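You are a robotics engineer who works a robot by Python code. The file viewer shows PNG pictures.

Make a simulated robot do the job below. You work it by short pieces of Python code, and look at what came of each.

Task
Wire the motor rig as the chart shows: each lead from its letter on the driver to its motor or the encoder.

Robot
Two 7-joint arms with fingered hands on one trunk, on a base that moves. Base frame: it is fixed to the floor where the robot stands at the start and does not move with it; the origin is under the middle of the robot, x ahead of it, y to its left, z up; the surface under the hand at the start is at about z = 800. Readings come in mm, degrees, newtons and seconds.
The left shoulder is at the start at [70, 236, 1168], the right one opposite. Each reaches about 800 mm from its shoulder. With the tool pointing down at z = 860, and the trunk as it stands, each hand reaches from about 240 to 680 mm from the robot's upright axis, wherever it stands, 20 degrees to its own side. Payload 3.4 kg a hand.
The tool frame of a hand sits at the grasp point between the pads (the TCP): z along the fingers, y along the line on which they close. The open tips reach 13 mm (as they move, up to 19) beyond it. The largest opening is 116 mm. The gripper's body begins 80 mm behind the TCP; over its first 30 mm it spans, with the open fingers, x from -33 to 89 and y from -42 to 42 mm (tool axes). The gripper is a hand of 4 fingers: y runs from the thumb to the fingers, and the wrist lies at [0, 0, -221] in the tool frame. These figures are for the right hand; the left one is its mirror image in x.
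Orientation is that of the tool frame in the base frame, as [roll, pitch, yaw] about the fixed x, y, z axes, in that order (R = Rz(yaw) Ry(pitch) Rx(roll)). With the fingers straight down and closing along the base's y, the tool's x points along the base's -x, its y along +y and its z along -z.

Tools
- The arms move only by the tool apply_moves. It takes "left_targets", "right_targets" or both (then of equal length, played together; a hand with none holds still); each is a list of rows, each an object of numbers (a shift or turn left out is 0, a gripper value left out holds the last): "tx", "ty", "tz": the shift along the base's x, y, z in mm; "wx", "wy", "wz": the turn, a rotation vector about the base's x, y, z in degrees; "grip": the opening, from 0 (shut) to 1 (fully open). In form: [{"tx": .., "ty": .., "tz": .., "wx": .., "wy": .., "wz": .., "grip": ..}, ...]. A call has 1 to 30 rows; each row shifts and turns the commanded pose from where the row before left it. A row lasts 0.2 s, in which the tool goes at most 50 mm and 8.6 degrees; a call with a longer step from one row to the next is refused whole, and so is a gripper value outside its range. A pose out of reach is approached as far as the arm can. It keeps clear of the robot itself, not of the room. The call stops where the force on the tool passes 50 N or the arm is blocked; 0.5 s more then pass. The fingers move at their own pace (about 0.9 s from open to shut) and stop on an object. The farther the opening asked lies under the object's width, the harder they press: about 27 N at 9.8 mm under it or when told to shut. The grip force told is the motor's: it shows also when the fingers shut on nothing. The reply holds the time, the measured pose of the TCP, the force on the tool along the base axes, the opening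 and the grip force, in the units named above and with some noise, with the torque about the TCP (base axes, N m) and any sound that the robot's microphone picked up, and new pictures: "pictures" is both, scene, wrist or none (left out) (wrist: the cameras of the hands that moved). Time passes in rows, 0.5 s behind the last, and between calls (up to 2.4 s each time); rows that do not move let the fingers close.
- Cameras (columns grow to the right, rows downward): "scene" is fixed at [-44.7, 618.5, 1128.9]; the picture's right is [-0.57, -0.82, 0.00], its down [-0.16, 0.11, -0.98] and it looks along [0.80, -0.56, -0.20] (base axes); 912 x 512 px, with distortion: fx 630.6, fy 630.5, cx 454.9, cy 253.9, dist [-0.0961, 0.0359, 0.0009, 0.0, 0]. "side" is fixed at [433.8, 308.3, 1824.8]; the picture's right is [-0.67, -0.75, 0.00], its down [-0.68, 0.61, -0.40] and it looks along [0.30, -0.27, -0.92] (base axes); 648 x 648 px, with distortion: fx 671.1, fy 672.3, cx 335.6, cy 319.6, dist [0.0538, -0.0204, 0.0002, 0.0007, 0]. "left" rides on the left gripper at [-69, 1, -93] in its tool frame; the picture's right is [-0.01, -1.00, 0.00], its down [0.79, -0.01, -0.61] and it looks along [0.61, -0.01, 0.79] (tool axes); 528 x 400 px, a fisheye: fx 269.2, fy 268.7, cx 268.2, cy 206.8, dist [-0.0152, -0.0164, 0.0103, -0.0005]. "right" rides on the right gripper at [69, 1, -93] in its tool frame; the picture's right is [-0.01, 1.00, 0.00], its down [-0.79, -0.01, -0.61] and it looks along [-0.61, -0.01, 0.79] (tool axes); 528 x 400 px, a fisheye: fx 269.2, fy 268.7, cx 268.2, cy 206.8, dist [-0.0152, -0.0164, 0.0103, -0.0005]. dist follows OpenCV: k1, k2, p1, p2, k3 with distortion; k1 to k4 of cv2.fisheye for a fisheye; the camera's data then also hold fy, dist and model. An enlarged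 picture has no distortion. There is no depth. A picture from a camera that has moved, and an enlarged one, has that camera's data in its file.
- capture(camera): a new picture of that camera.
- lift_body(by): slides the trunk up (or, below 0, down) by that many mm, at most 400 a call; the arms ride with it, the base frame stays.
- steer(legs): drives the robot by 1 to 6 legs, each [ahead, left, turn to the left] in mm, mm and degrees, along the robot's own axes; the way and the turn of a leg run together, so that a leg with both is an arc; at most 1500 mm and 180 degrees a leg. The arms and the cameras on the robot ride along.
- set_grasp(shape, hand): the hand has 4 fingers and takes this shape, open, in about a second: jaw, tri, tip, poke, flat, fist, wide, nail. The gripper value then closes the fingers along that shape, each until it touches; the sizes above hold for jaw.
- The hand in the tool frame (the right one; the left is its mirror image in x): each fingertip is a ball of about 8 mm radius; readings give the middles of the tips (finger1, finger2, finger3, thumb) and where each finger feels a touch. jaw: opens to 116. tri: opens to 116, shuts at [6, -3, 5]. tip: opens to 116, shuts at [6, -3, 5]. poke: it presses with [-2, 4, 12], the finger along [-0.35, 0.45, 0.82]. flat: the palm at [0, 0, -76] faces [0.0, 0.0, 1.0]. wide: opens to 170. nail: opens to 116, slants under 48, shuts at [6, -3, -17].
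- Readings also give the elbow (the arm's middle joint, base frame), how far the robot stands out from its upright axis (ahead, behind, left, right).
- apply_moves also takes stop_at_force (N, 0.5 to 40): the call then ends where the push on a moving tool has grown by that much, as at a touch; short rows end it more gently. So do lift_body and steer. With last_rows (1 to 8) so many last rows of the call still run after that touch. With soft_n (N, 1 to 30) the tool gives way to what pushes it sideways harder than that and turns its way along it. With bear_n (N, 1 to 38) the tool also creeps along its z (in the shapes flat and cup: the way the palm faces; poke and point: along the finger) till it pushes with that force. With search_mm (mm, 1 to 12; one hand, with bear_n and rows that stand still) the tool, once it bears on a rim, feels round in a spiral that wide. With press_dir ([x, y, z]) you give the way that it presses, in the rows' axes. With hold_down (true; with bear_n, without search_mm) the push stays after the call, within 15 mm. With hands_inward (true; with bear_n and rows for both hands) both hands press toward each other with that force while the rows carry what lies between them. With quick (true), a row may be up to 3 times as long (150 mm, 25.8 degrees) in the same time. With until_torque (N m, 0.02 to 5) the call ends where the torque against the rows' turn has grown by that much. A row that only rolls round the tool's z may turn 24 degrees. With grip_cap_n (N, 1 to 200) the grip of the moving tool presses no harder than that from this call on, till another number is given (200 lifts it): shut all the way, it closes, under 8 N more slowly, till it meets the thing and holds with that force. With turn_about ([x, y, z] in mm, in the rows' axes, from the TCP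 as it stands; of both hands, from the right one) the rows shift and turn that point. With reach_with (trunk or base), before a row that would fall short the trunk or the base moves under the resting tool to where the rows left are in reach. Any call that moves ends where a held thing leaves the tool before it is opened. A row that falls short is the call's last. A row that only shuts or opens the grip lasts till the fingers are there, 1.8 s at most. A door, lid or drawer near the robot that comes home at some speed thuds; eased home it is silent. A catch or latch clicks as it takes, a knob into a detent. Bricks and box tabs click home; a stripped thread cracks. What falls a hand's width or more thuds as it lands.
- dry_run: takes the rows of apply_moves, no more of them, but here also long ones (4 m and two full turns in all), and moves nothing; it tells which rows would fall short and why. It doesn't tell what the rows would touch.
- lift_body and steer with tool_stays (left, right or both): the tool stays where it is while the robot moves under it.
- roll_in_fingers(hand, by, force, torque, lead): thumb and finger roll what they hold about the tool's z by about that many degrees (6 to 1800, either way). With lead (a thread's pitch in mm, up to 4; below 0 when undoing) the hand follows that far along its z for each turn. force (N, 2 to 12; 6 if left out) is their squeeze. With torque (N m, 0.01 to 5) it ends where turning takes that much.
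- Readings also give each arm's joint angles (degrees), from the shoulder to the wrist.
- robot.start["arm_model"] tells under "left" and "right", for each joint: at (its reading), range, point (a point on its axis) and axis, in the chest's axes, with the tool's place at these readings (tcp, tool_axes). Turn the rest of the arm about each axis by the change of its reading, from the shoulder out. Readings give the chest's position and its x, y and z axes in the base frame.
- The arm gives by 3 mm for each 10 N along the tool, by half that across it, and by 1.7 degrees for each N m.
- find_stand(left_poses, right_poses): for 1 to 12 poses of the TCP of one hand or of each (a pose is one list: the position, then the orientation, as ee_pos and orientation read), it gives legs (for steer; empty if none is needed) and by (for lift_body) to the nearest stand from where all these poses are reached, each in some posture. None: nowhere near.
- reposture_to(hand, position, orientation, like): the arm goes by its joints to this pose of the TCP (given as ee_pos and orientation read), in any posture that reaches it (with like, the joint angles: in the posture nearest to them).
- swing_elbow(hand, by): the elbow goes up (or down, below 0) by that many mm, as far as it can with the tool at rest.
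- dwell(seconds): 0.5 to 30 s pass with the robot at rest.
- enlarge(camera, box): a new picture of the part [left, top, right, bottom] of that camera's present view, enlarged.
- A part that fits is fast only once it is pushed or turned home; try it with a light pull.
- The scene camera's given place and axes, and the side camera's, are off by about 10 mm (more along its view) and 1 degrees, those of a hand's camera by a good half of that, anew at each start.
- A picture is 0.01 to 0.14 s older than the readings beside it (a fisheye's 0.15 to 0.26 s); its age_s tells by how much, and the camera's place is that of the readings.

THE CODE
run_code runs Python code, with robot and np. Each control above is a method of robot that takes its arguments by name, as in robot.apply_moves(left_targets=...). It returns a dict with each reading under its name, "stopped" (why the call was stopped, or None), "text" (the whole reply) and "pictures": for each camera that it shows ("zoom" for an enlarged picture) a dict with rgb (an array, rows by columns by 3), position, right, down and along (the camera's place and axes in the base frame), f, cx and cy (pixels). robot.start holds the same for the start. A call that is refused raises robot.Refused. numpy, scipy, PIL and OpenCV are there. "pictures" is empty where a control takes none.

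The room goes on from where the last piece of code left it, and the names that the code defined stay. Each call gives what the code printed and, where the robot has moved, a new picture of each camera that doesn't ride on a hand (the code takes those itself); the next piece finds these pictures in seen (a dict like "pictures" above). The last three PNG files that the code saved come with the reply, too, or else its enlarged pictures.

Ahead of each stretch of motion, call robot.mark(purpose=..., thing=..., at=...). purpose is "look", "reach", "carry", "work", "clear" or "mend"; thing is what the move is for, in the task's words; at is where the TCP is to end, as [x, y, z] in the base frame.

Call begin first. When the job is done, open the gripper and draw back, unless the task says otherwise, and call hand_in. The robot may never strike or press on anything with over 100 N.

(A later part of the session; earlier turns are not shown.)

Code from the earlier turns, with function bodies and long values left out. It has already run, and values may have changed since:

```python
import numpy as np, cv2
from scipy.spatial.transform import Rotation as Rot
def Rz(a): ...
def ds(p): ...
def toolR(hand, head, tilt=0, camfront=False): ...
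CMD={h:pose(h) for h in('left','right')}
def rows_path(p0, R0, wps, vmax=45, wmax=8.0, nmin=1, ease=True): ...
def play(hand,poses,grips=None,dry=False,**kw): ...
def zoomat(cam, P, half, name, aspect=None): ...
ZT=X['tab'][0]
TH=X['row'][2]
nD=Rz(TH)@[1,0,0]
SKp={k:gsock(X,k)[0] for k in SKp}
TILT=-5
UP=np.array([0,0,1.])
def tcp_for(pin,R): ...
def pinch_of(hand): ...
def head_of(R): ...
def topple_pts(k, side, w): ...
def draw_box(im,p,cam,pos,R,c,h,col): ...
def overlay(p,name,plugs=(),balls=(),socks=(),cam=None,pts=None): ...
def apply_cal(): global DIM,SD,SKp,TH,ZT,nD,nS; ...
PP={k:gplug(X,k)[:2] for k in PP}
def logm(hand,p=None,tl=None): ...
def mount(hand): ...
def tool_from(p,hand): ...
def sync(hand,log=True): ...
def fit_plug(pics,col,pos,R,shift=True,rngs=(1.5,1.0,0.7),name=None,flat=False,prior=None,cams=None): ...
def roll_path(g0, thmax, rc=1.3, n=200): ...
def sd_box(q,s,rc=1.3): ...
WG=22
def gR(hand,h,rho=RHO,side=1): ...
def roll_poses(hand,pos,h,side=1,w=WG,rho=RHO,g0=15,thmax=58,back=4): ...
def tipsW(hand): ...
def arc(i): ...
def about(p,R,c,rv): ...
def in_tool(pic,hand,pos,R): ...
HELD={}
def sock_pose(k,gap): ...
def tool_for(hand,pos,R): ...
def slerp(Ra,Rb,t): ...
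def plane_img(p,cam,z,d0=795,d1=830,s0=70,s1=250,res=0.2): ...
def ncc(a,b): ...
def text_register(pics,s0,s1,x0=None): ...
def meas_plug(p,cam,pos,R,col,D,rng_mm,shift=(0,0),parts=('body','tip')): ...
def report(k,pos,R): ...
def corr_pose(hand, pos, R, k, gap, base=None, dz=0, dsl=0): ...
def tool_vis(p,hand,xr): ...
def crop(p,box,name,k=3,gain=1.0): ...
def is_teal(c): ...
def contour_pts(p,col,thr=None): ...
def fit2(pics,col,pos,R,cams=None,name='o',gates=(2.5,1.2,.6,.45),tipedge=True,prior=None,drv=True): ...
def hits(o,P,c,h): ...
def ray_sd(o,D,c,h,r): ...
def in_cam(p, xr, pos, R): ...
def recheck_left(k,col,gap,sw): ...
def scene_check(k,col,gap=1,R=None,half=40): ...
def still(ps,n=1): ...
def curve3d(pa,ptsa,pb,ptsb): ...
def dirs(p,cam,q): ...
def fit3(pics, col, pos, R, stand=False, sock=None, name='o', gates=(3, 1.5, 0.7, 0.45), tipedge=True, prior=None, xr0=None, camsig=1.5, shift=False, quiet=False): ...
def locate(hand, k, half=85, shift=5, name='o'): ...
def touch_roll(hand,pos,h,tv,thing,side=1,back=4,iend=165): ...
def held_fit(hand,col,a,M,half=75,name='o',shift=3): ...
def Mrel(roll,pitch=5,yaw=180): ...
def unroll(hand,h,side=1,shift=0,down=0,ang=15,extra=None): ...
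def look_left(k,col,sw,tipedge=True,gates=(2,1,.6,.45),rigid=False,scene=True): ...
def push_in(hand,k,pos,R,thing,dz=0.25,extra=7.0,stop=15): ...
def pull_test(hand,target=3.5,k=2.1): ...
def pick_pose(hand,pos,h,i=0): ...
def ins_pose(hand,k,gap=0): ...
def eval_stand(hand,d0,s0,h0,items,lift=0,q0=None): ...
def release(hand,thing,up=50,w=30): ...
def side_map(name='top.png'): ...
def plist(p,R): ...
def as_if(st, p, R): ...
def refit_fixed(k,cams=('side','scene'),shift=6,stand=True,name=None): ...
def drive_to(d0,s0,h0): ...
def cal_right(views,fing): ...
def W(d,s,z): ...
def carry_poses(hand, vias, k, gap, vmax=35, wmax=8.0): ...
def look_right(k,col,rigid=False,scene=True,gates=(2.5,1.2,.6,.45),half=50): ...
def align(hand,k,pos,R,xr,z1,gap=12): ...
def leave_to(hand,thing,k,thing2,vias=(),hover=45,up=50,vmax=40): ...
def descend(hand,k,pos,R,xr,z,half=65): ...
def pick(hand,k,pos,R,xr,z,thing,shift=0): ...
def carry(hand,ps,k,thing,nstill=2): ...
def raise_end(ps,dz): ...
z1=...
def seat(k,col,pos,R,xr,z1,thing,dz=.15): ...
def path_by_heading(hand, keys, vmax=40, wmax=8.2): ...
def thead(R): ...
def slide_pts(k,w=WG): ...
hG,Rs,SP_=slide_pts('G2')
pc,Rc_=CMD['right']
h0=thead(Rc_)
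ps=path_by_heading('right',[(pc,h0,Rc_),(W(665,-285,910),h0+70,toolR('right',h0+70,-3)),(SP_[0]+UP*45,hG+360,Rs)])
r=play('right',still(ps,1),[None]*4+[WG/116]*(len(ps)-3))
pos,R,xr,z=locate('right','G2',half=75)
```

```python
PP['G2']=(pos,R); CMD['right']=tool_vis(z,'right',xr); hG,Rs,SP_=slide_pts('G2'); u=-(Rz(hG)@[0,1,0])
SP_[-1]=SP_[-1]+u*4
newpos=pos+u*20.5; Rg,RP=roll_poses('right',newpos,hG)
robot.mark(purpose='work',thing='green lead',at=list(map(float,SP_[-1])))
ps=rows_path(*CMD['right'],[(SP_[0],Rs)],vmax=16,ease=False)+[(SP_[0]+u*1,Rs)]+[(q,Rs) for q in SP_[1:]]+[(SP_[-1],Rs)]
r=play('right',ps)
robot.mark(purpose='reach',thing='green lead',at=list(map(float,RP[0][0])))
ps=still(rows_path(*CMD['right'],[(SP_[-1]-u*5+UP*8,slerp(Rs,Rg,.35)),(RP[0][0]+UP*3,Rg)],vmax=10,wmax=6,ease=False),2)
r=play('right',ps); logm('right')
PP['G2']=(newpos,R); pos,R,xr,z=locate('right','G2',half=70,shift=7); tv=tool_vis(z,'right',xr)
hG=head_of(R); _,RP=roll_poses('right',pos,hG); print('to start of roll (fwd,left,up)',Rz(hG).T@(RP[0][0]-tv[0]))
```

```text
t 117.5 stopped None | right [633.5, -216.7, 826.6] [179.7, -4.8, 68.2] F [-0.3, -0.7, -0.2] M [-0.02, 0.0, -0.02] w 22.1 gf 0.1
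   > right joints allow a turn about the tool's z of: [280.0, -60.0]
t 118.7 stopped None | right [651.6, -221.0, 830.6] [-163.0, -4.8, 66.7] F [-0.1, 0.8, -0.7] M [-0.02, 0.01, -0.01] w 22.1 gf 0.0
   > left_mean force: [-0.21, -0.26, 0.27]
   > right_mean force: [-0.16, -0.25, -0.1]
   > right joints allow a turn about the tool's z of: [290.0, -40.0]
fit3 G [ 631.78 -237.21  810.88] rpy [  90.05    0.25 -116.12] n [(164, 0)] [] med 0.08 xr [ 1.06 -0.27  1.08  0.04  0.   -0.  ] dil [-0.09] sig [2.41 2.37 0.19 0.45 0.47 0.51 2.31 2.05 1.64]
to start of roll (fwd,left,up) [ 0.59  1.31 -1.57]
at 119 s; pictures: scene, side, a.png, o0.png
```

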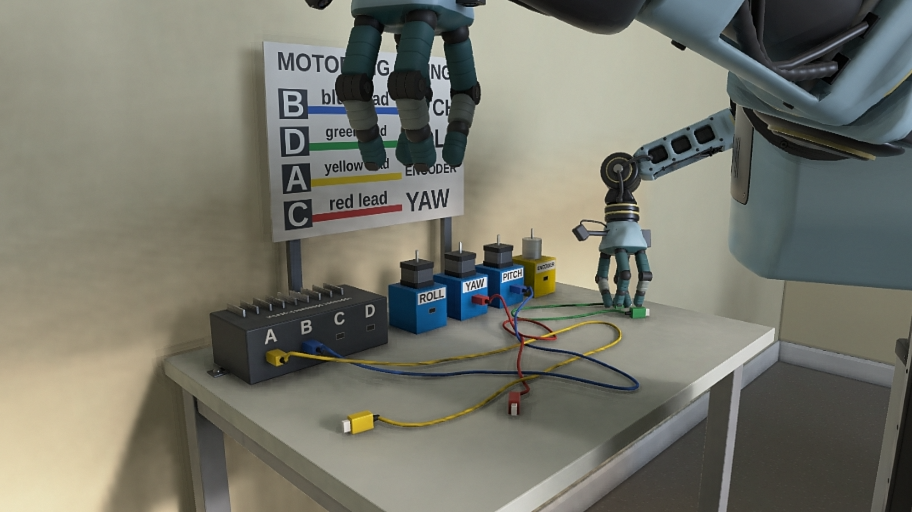

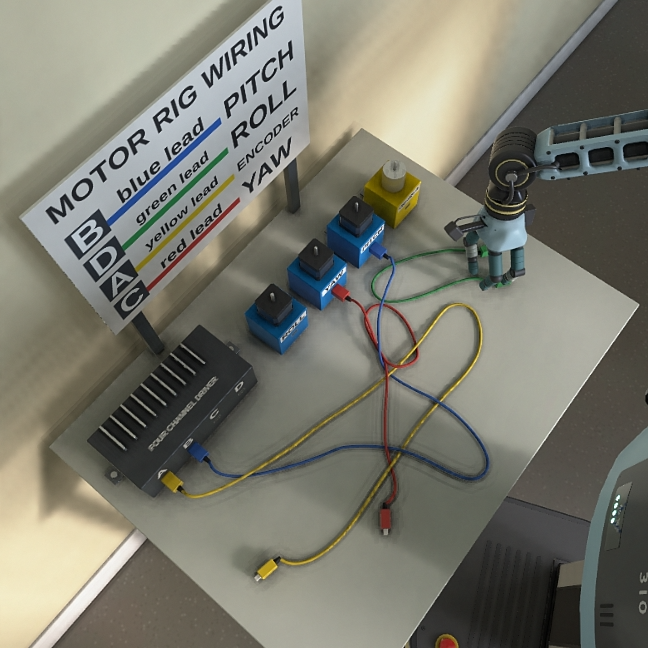

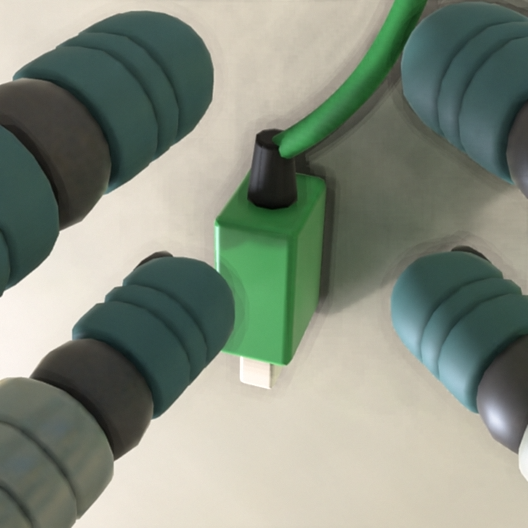

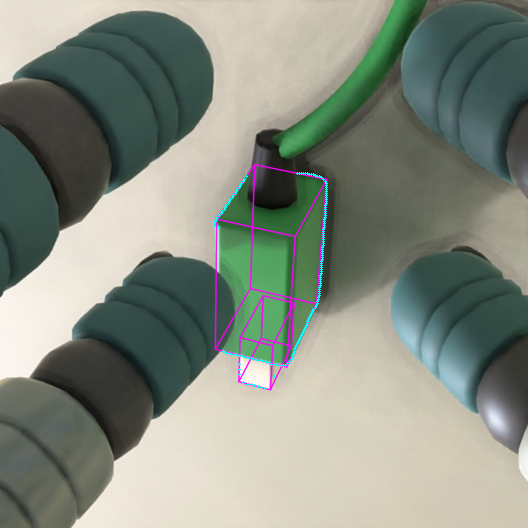

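```python
def finish_pick(hand,k,pos,h,tv,thing,shift=0):
    if not touch_roll(hand,pos,h,tv,thing): return None
    a,M=held_fit(hand,k[0],np.array([-22.8,-2,5.2]),Mrel(-19),half=60,name='p')
    e=Rot.from_matrix(M).as_euler('xyz',degrees=True)
    if not(-32<e[0]<-4 and abs(a[1]+2)<3.5 and abs(e[1]-5)<12): print('CHECK grasp'); return None
    unroll(hand,h,shift=shift,down=.2)
    HELD[hand]=held_fit(hand,k[0],a*[1,1,0]+[0,0,3.8],Mrel(-5,5,180),half=60); return HELD[hand]
if finish_pick('right','G2',pos,hG,tv,'green lead'):
    HELD['right']=(HELD['right'][0],slerp(HELD['right'][1],Mrel(-2,7,179),.5))
    ps=raise_end(carry_poses('right',[(568,-362,850,-132),(500,-385,915,-170),(465,-320,950,-215),(520,-205,945,-270),(630,-95,915,-320),(712,-50,868,-354)],'ROLL',20),2); print(len(ps))
    r=play('right',ps[::2]+[ps[-1]],dry=True)
```

```text
t 120.6 stopped stopped in row 7 (right hand): the force on the tool changed by as much as was asked; the commanded pose now lies on the row's line, as far along as the tool got | right [651.2, -221.7, 826.1] [-162.9, -4.7, 62.7] F [0.5, -0.5, -0.3] M [-0.01, -0.02, -0.01] w 22.6 gf 0.1
   > right_touch: [-, -, [-18.5, -16.9, 10.5], -]
   > right joints allow a turn about the tool's z of: [290.0, -50.0]
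   > stopped in row 7 (right hand): the force on the tool changed by as much as was asked; the commanded pose now lies on the row's line, as far along as the tool got
t 122.7 stopped None | right [637.4, -216.2, 820.1] [-163.0, -4.7, 62.7] F [-0.5, -0.2, 0.1] M [0.0, 0.02, -0.03] w 14.7 gf 2.2
   > right_touch: [-, [-19.1, 8.0, 5.0], [-19.6, -11.1, 7.9], -]
   > right joints allow a turn about the tool's z of: [290.0, -50.0]
[[19.8, 10.9, 4.0], [-19.1, 14.9, 4.3], [-19.1, -16.8, 4.9], [18.9, -12.9, 4.2]]
fit3 G [ 624.97 -233.49  813.19] rpy [ 145.03    0.78 -116.28] n [(208, 0)] [] med 0.06 xr [-0.  0. -0. -0. -0. -0.] dil [0.25] sig [0.84 0.8  1.12 0.81 1.01 0.5  0.02 0.02 0.02]
held [-22.79  -2.86   6.68] [ -17.91    3.96 -179.8 ]
t 124.3 stopped None | right [635.5, -214.9, 816.7] [-178.2, -4.9, 63.7] F [-0.2, 0.5, 1.8] M [-0.05, 0.01, -0.04] w 9.4 gf 0.1
   > right_touch: [-, [-19.2, 10.3, 7.3], [-18.7, -8.6, 6.5], -]
   > right joints allow a turn about the tool's z of: [280.0, -70.0]
fit3 G [ 624.8  -233.95  810.1 ] rpy [ 171.96   -0.25 -115.73] n [(195, 0)] [] med 0.03 xr [-0. -0. -0. -0.  0. -0.] dil [0.09] sig [0.68 0.84 1.09 0.7  1.01 0.38 0.02 0.02 0.02]
held [-22.2   -2.19   4.78] [ -6.1    5.27 179.62]
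33
right hand would fall short: row 5, 6, 7, 8, 9, 10, 11, 12, 13, 14, 15 (row 5: joint 2, 4 at its end (1 is at the shoulder); short by 23.0 mm and 13.0 degrees; another posture of the arm reaches the last pose; with reach_with the robot looks for a place from which the rows are in reach)
right fingertips at the last pose, as now bent (base frame): [[707.0, 90.0, 841.0], [744.0, 99.0, 837.0], [749.0, 70.0, 833.0], [711.0, 67.0, 840.0]]
at 124 s; pictures: scene, side, p0.png, a.png, o0.png
```

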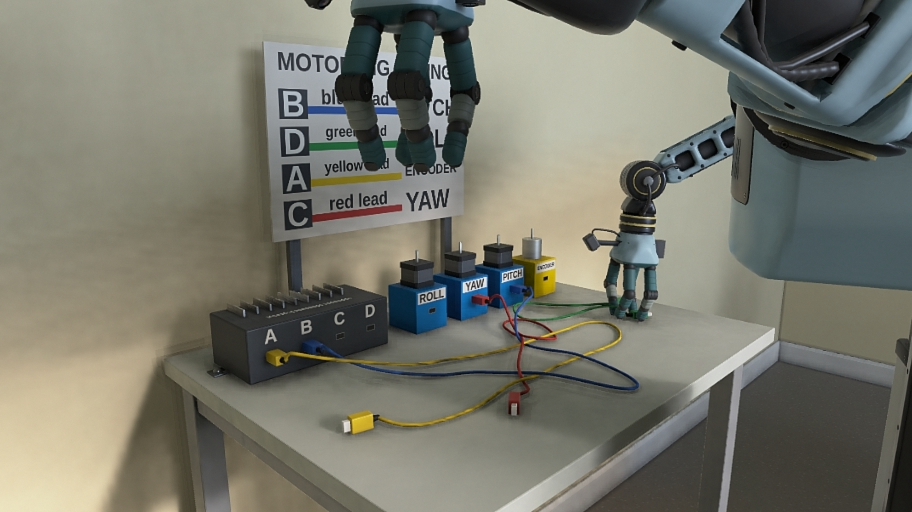

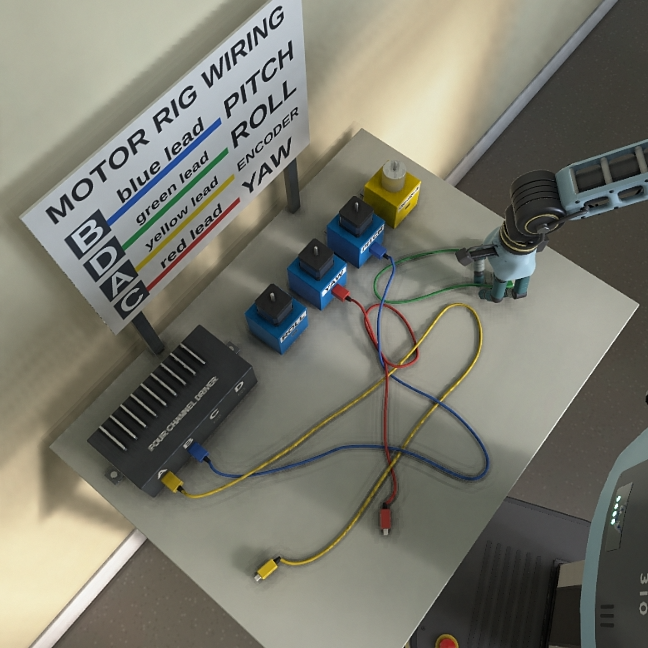

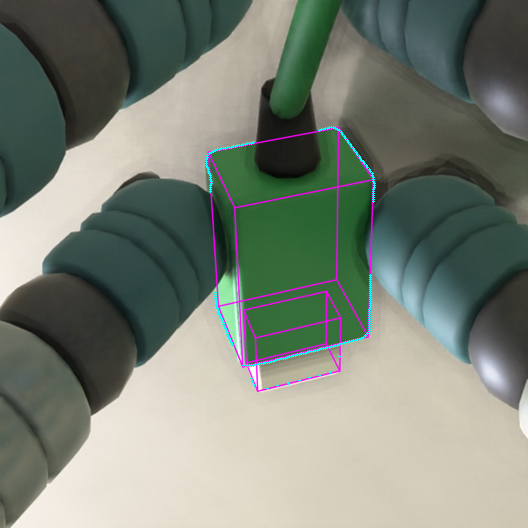

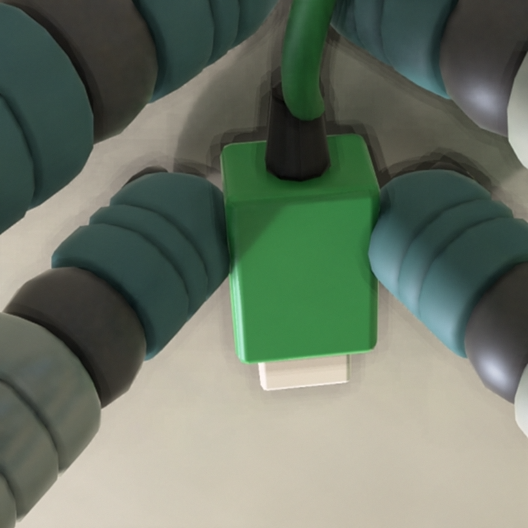

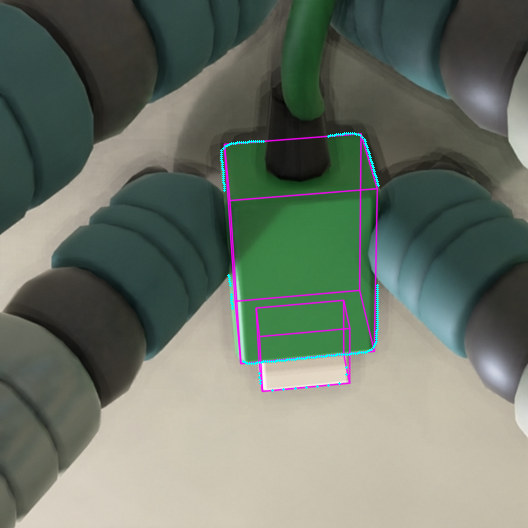

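```python
ps=raise_end(carry_poses('right',[(570,-358,850,-132),(558,-395,945,-165),(570,-378,1035,-205),(605,-260,1025,-265),(660,-120,950,-325),(712,-52,870,-354)],'ROLL',20),2); print(len(ps))
r=play('right',ps[::2]+[ps[-1]],dry=True)
ia=int(np.argmax([p[2] for p,R in ps])); print(ia)
if 'every row is in reach' in r['text']:
    robot.mark(purpose='carry',thing='green lead',at=list(map(float,ps[-1][0])))
    first=[CMD['right']]+ps[:ia+1]
    r=play('right',first,[0]*len(first),grip_cap_n=18); REST=ps[ia+1:]; print(r['right_joint angles'])
    zoomat('scene',W(680,-270,830),110,'b');
```

```text
34
every row is in reach
right fingertips at the last pose, as now bent (base frame): [[707.0, 90.0, 841.0], [744.0, 99.0, 836.0], [748.0, 70.0, 833.0], [711.0, 68.0, 840.0]]
11
t 127.9 stopped None | right [643.7, -283.9, 1040.1] [179.2, -5.4, -15.5] F [-0.4, 0.2, -0.2] M [0.0, -0.03, 0.0] w 3.6 gf 18.3
   > right_touch: [-, [-19.3, 10.9, 4.2], [-19.4, -7.7, 5.9], -]
   > right joints allow a turn about the tool's z of: [220.0, -130.0]
[74.7, 129.3, -61.5, 130.8, -76.6, 93.2, -38.3]
at 128 s; pictures: scene, side, b.png
```

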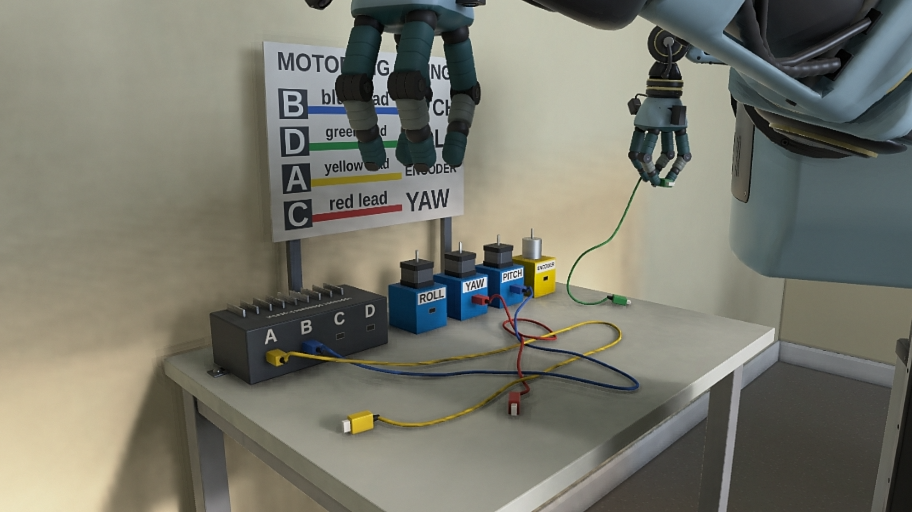

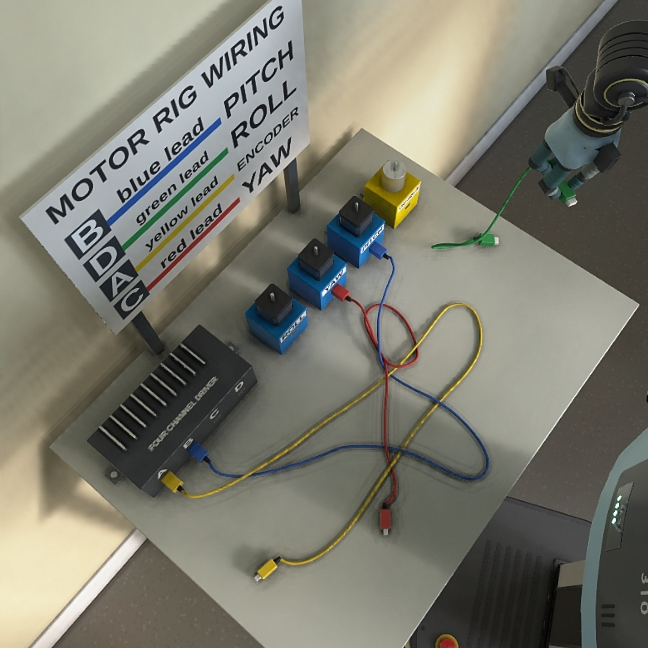

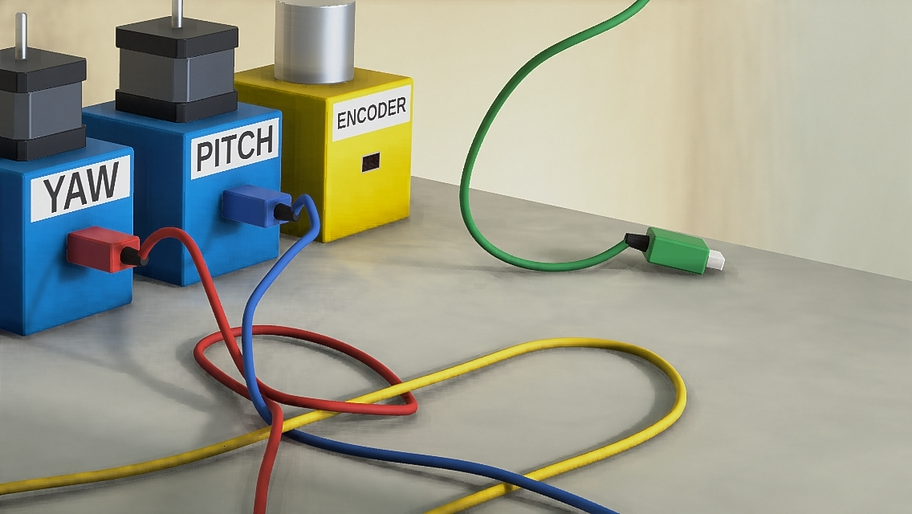

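```python
r=play('right',still(REST,2)); logm('right'); print(r['right_fingertips'],r['right_joint angles'])
pos,R,xr,z1=look_right('ROLL','G')
```

```text
t 135.4 stopped None | right [728.1, 81.3, 842.8] [175.9, -5.9, -170.0] F [0.1, -0.4, -0.3] M [-0.03, 0.01, 0.01] w 3.6 gf 18.2
   > left_mean force: [0.42, 0.04, -0.36]
   > right_mean force: [0.69, 0.01, -0.6]
   > right_touch: [-, [-19.5, 9.3, 3.9], [-18.9, -7.6, 5.0], -]
   > right joints allow a turn about the tool's z of: [20.0, -320.0]
[[18.6, 4.7, 4.1], [-18.8, 13.3, 4.3], [-19.1, -12.9, 4.8], [19.0, -4.9, 3.1]] [55.2, 42.3, -58.9, 87.5, -108.1, 93.8, 149.8]
fit3 G [750.99  87.31 835.28] rpy [-177.91    3.33   10.16] n [(239, 0), (69, 0)] [28] med 0.03 xr [ 1.01  1.03  3.64 -0.14 -0.07 -0.11] dil [-1.7  -0.36] sig [0.18 0.13 0.13 0.51 0.35 0.34 0.66 0.61 0.62]
socket ROLL tip off d,s,z [-11.52   3.76  -1.84] roll,pitch,yaw [2.09 3.33 0.37]
held [-21.2    0.18   3.24] [ -2.04   2.73 179.53]
at 135 s; pictures: scene, side, w3.png, o0.png, o1.png
```

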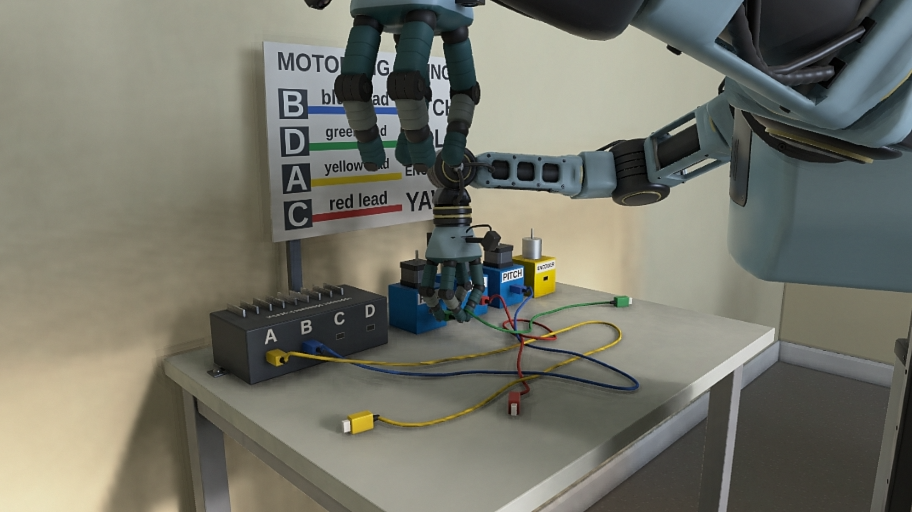

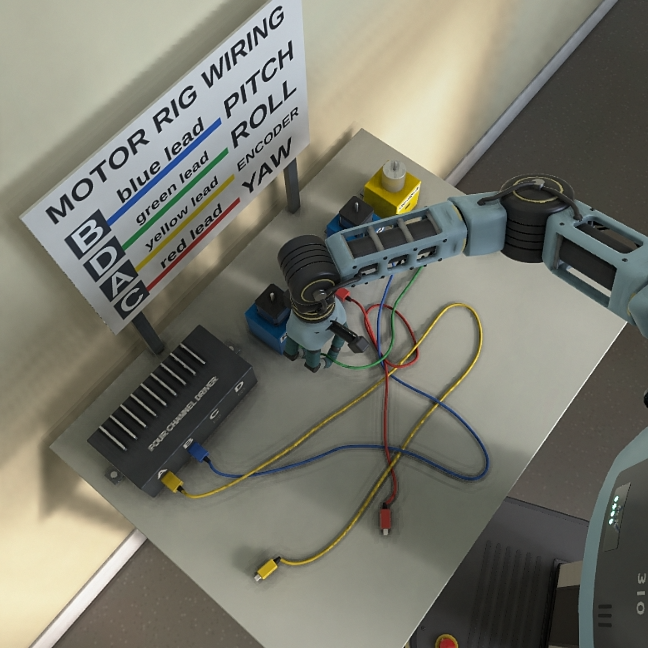

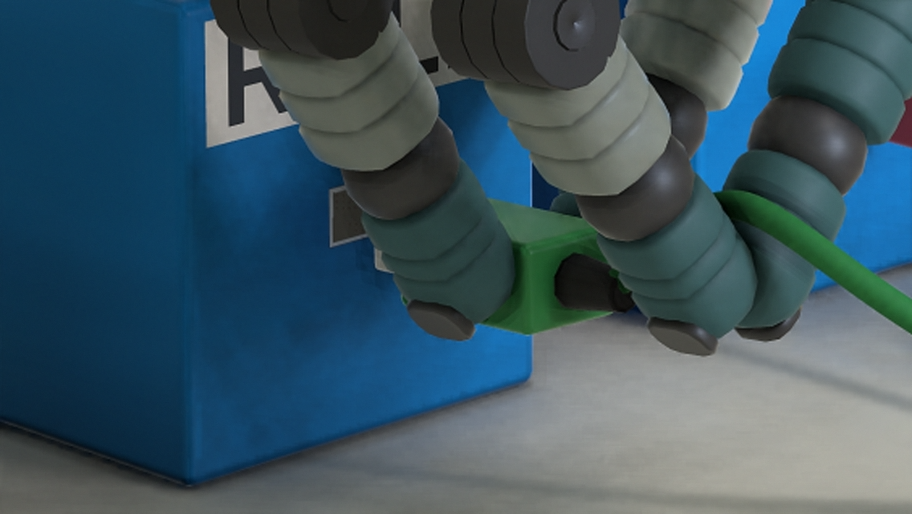

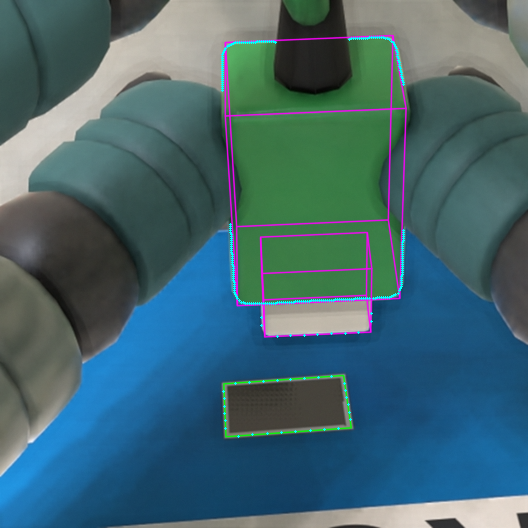

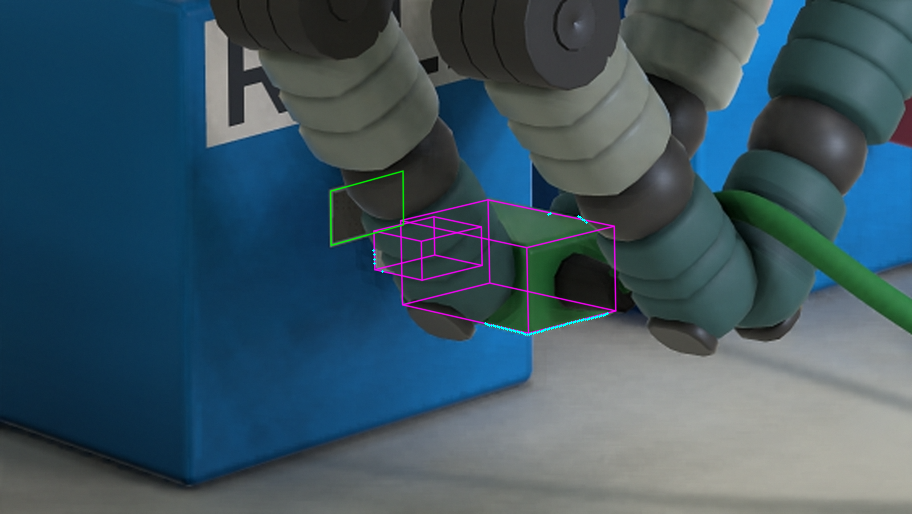

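```python
def align_and_seat(k,col,pos,R,xr,z1,thing):
    e,eu=report(k,pos,R)
    if np.abs(e[1:]).max()>1.3 or np.abs(eu).max()>2.2 or e[0]<-10:
        align('right',k,pos,R,xr,z1); pos,R,xr,z1=look_right(k,col,rigid=True); e,eu=report(k,pos,R)
    if np.abs(e[1:]).max()<1.6 and np.abs(eu).max()<2.5: return seat(k,col,pos,R,xr,z1,thing)
    print('NOT ALIGNED'); return False
align_and_seat('ROLL','G',pos,R,xr,z1,'green lead')
```

```text
socket ROLL tip off d,s,z [-11.52   3.76  -1.84] roll,pitch,yaw [2.09 3.33 0.37]
t 136.3 stopped None | right [735.6, 78.8, 842.1] [178.0, -2.6, -170.8] F [0.1, 1.1, 0.4] M [-0.01, 0.03, 0.03] w 3.6 gf 17.9
   > left_mean force: [-0.07, -0.23, 0.53]
   > right_mean force: [-0.02, -0.41, -0.4]
   > right_touch: [-, [-18.9, 9.9, 3.9], [-19.8, -7.8, 5.1], -]
   > right joints allow a turn about the tool's z of: [20.0, -320.0]
fit3 G [759.46  85.8  836.52] rpy [-179.97   -0.1     9.54] n [(242, 0), (67, 0)] [16] med 0.03 xr [ 0.73  0.91  3.19  0.   -0.08 -0.05] dil [-1.9  -1.14] sig [0.2  0.1  0.11 0.38 0.34 0.3  0.65 0.6  0.32]
socket ROLL tip off d,s,z [-3.39  0.61  0.66] roll,pitch,yaw [ 0.03 -0.1  -0.25]
held [-21.25   0.27   3.23] [ -2.01   2.68 179.57]
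socket ROLL tip off d,s,z [-3.39  0.61  0.66] roll,pitch,yaw [ 0.03 -0.1  -0.25]
socket ROLL tip off d,s,z [-3.39  0.61  0.66] roll,pitch,yaw [ 0.03 -0.1  -0.25]
t 138.3 stopped stopped in row 8 (right hand): the held thing left the tool; the commanded pose is now the measured one | right [740.4, 78.9, 841.7] [178.0, -2.6, -170.8] F [-2.1, -0.2, -0.4] M [0.01, 0.01, -0.01] w 3.6 gf 18.2
   > right_touch: [-, [-18.5, 10.4, 3.7], [-19.2, -8.3, 5.3], -]
   > right joints allow a turn about the tool's z of: [20.0, -320.0]
   > stopped in row 8 (right hand): the held thing left the tool; the commanded pose is now the measured one
fit2 G [764.71  86.   836.3 ] rpy [-179.98   -0.02    9.77] n [(55, 0)] med 0.02 dil [-0.] sig [0.4  0.16 0.2  0.56 0.61 0.62]
socket ROLL tip off d,s,z [ 1.81 -0.01  0.4 ] roll,pitch,yaw [ 0.02 -0.02 -0.02]
at 138 s; pictures: scene, side, w3.png, o0.png, a.png
```

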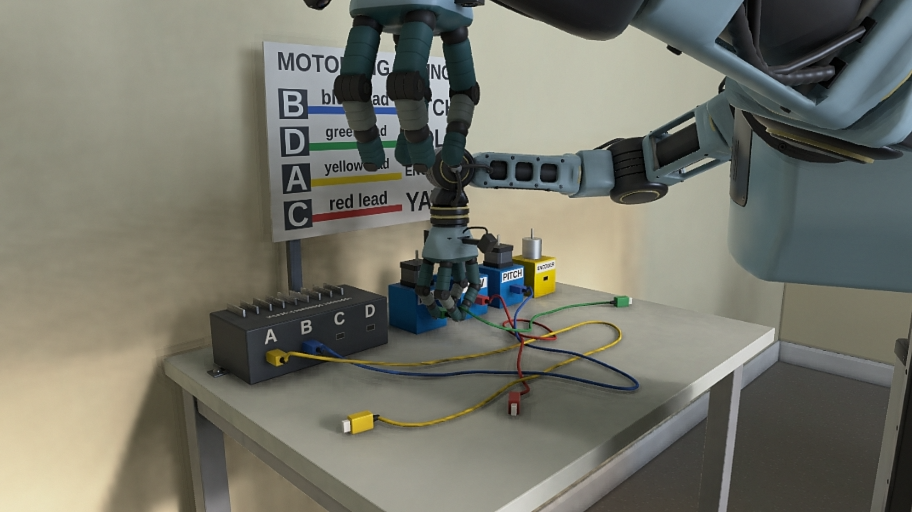

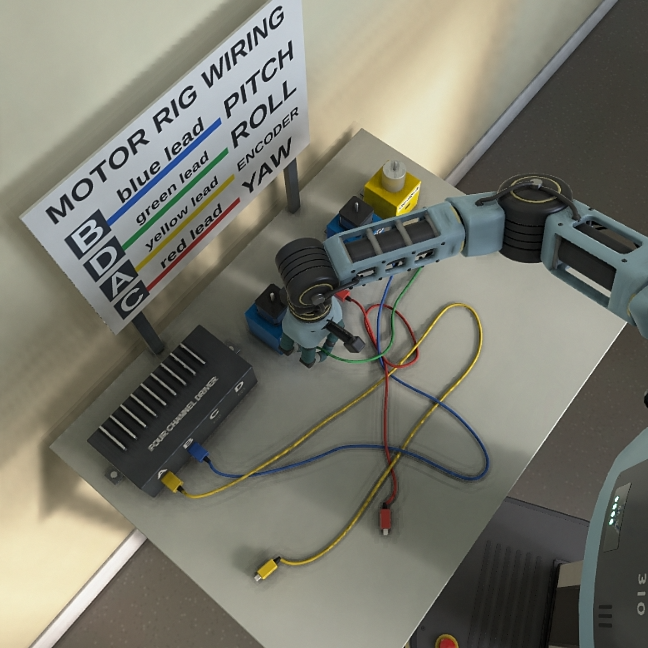

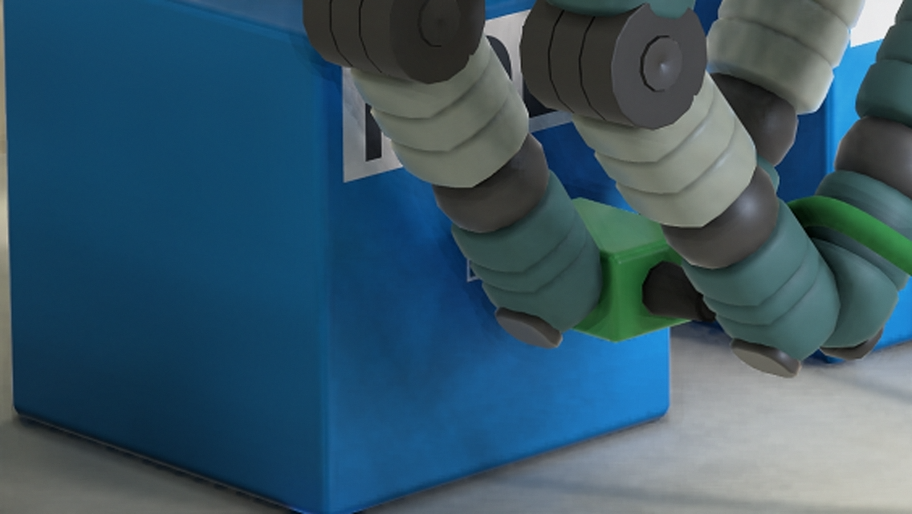

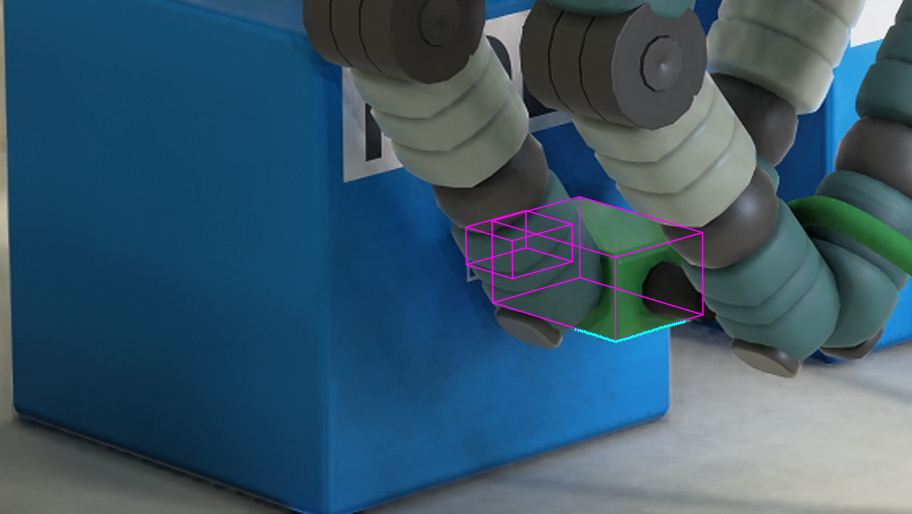

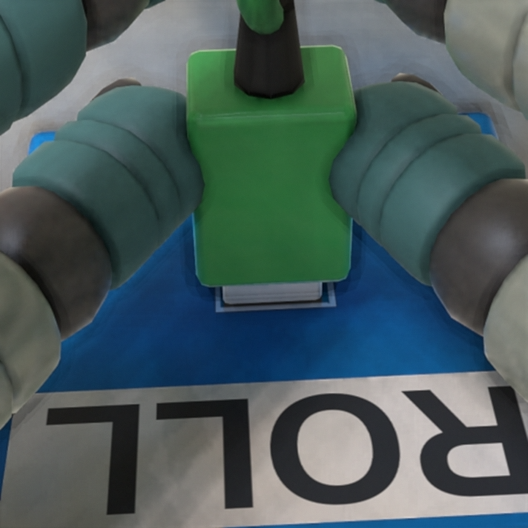

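```python
def push_more(hand,depth,thing,k,col,extra=7,stop=14):
    pc,Rc_=CMD[hand]; L=8.2-depth+extra
    r=play(hand,[(pc+nD*a,Rc_) for a in np.linspace(1.4,L,int(np.ceil(L/1.5)))],stop_at_force=stop)
    if 'snap' in r['text']: pull_test(hand,target=3.0)
    _=scene_check(k,col,0); zoomat(hand,SKp[k]-nD*8,55,'a')
push_more('right',1.8,'green lead','ROLL','G')
```

```text
t 140.9 stopped stopped in row 9 (right hand): the force on the tool changed by as much as was asked; the commanded pose now lies on the row's line, as far along as the tool got | right [747.8, 81.3, 840.8] [178.1, -3.2, -170.6] F [-6.8, -3.2, 0.8] M [0.0, 0.04, 0.02] w 3.6 gf 18.6
   > right_touch: [-, [-19.7, 9.7, 3.9], [-18.8, -7.9, 5.1], -]
   > right joints allow a turn about the tool's z of: [20.0, -320.0]
   > heard: snap
   > stopped in row 9 (right hand): the force on the tool changed by as much as was asked; the commanded pose now lies on the row's line, as far along as the tool got
t 141.8 stopped None | right [744.9, 81.9, 841.3] [177.8, -2.6, -170.7] F [3.2, 1.3, -1.5] M [0.0, 0.03, 0.0] w 3.5 gf 17.9
   > left_mean force: [-0.24, 0.16, 0.32]
   > right_mean force: [3.12, 1.21, -0.64]
   > right_touch: [-, [-18.8, 9.5, 3.7], [-18.9, -7.4, 5.2], -]
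   > right joints allow a turn about the tool's z of: [20.0, -320.0]
pull 3.4 N
fit2 G [771.2   87.12 835.89] rpy [-179.92    0.28    9.94] n [(60, 0)] med 0.04 dil [-0.76] sig [0.41 0.16 0.14 0.56 0.63 0.63]
socket ROLL tip off d,s,z [ 8.4   0.05 -0.11] roll,pitch,yaw [0.08 0.28 0.16]
at 142 s; pictures: scene, side, w3.png, o0.png, a.png
```

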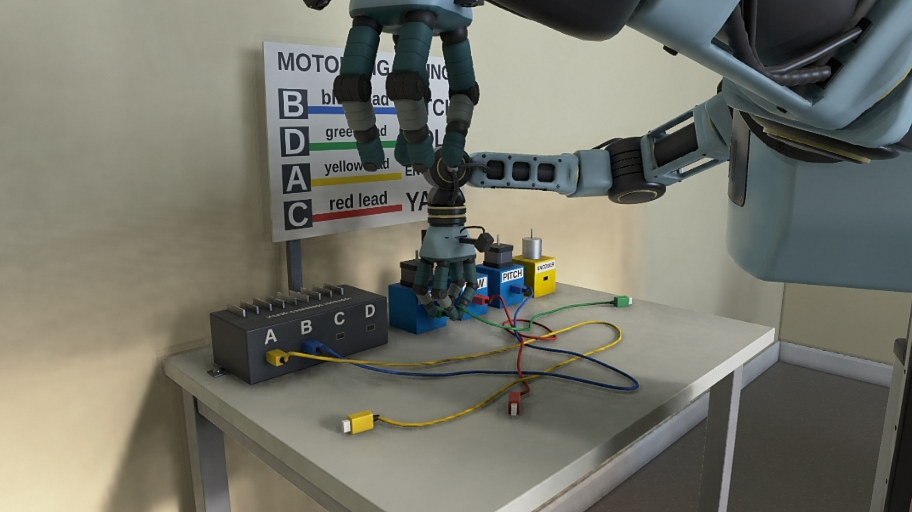

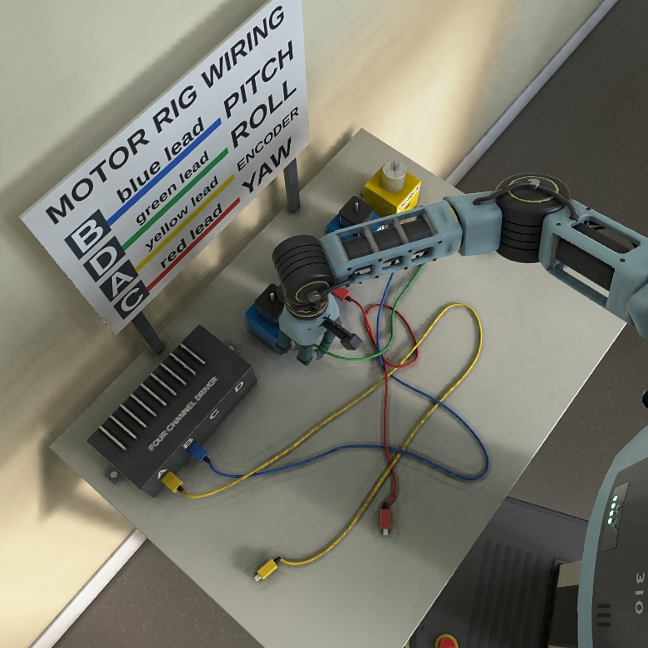

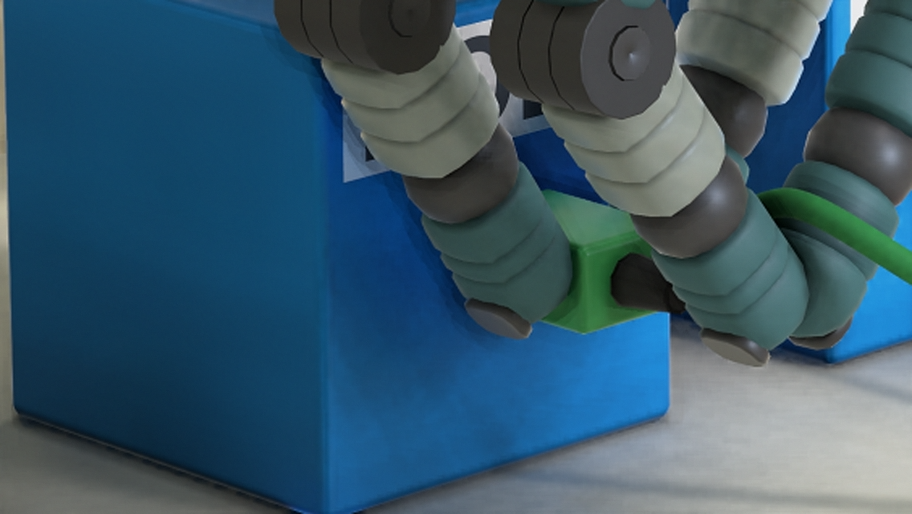

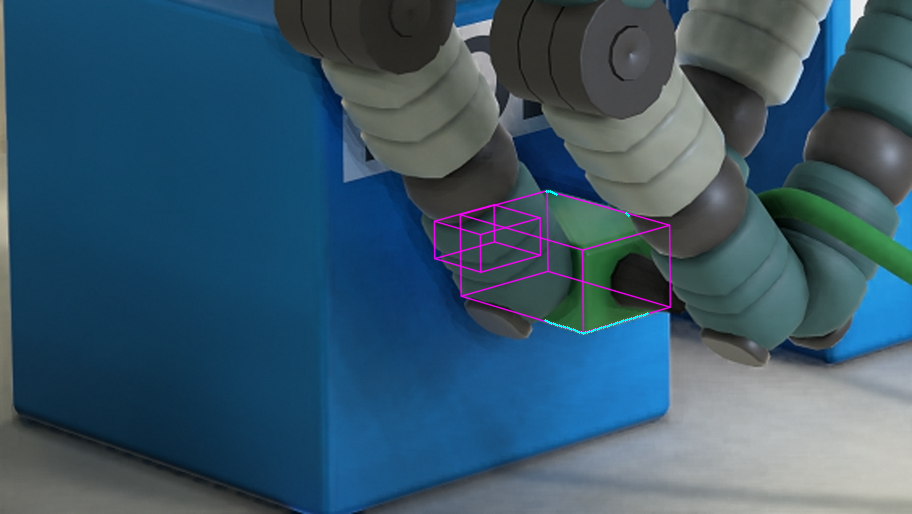

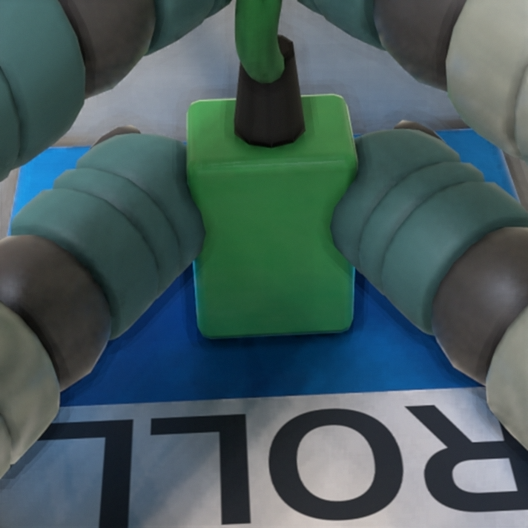

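```python
z=zoomat('scene',PP['G1'][0],45,'b'); zs=zoomat('side',PP['G1'][0],60,'c')
```

```text
at 142 s; pictures: b.png, c.png
```

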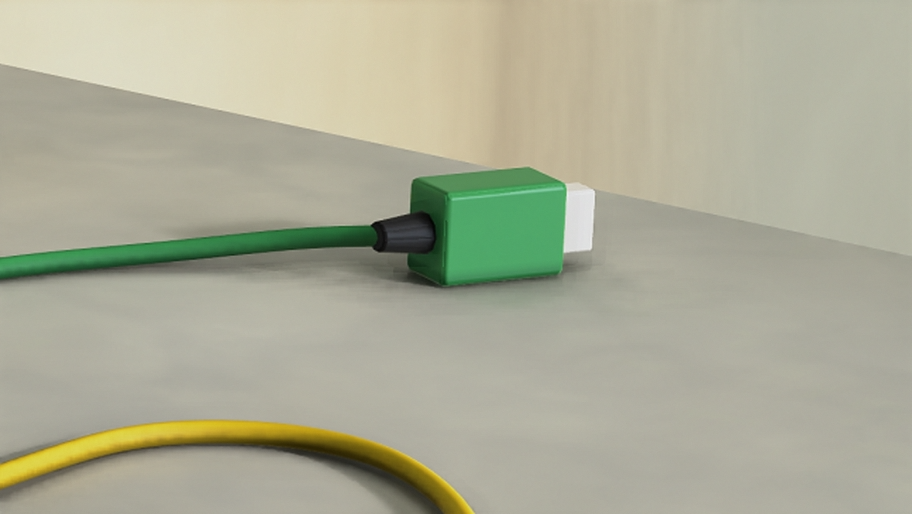

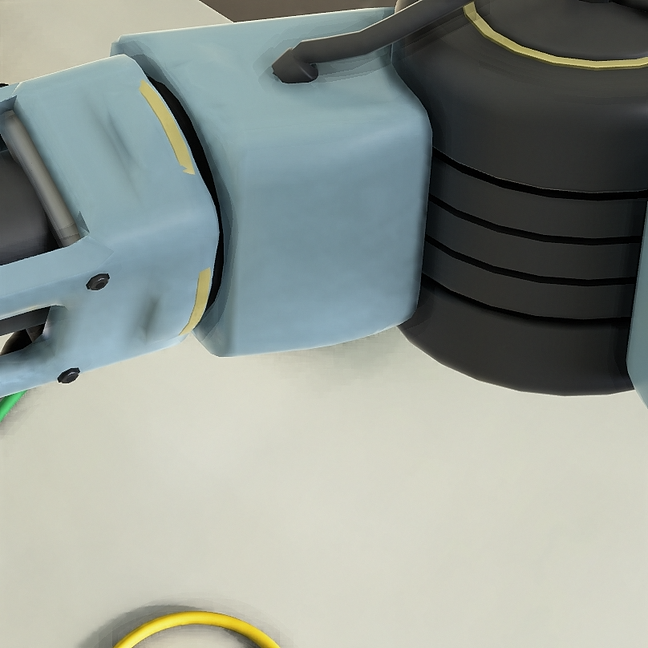

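```python
pos,R,_=fit3([z],'G',*PP['G1'],stand=True,shift=10,gates=(3,1.5,.7,.45),name=None); print(ds(pos),head_of(R)-TH); PP['G1']=(pos,R)
hG=head_of(R); Rg,RP=roll_poses('right',pos,hG)
ps=release('right','green lead'); r=play('right',ps,[30/116]*5,grip_cap_n=20)
robot.mark(purpose='reach',thing='green lead',at=list(map(float,RP[0][0])))
pc,Rc_=CMD['right']; h0=thead(Rc_)
ps=path_by_heading('right',[(pc,h0,Rc_),(W(680,-150,915),h0+75,toolR('right',h0+75,-3)),(W(655,-300,910),h0+175,gR('right',h0+175,8)),(RP[0][0]+UP*45,hG+360,Rg)]); print(len(ps))
r=play('right',ps[::2]+[ps[-1]],dry=True)
if 'every row is in reach' in r['text']:
    r=play('right',still(ps,1),[None]*4+[WG/116]*(len(ps)-3)); logm('right'); print(r['right_joint angles'])
    pos,R,xr,z=locate('right','G1',half=75,shift=8)
```

```text
fit3 G [ 695.92 -269.09  810.87] rpy [  90.1    -0.11 -107.33] n [(219, 0)] [] med 0.04 xr [0. 0. 0. 0. 0. 0.] dil [0.46] sig [0.44 0.54 0.19 0.45 0.55 0.23 3.   3.   3.  ]
[ 640.08 -383.43  810.87] -117.11752512340028
t 143.3 stopped None | right [737.2, 79.7, 892.4] [177.8, -2.6, -170.7] F [0.5, -0.6, 0.7] M [0.01, 0.01, 0.01] w 30.0 gf 0.0
   > right joints allow a turn about the tool's z of: [20.0, -320.0]
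31
every row is in reach
right fingertips at the last pose, as now bent (base frame): [[742.0, -239.0, 864.0], [730.0, -275.0, 862.0], [688.0, -261.0, 874.0], [700.0, -225.0, 877.0]]
t 150.5 stopped None | right [717.2, -250.9, 873.9] [-162.8, -4.1, 71.2] F [0.2, -0.4, 0.6] M [0.0, 0.0, 0.02] w 22.3 gf 0.0
   > right joints allow a turn about the tool's z of: [310.0, -30.0]
[50.8, 99.6, -69.8, 96.5, -70.3, 79.9, -136.7]
fit3 G [ 695.48 -268.41  810.88] rpy [  89.84    0.11 -108.1 ] n [(165, 0)] [] med 0.10 xr [ 1.03 -0.59  1.8   0.01 -0.04 -0.02] dil [-0.48] sig [2.4  2.41 0.19 0.49 0.42 0.52 2.29 2.09 1.86]
at 150 s; pictures: scene, side, a.png, o0.png
```

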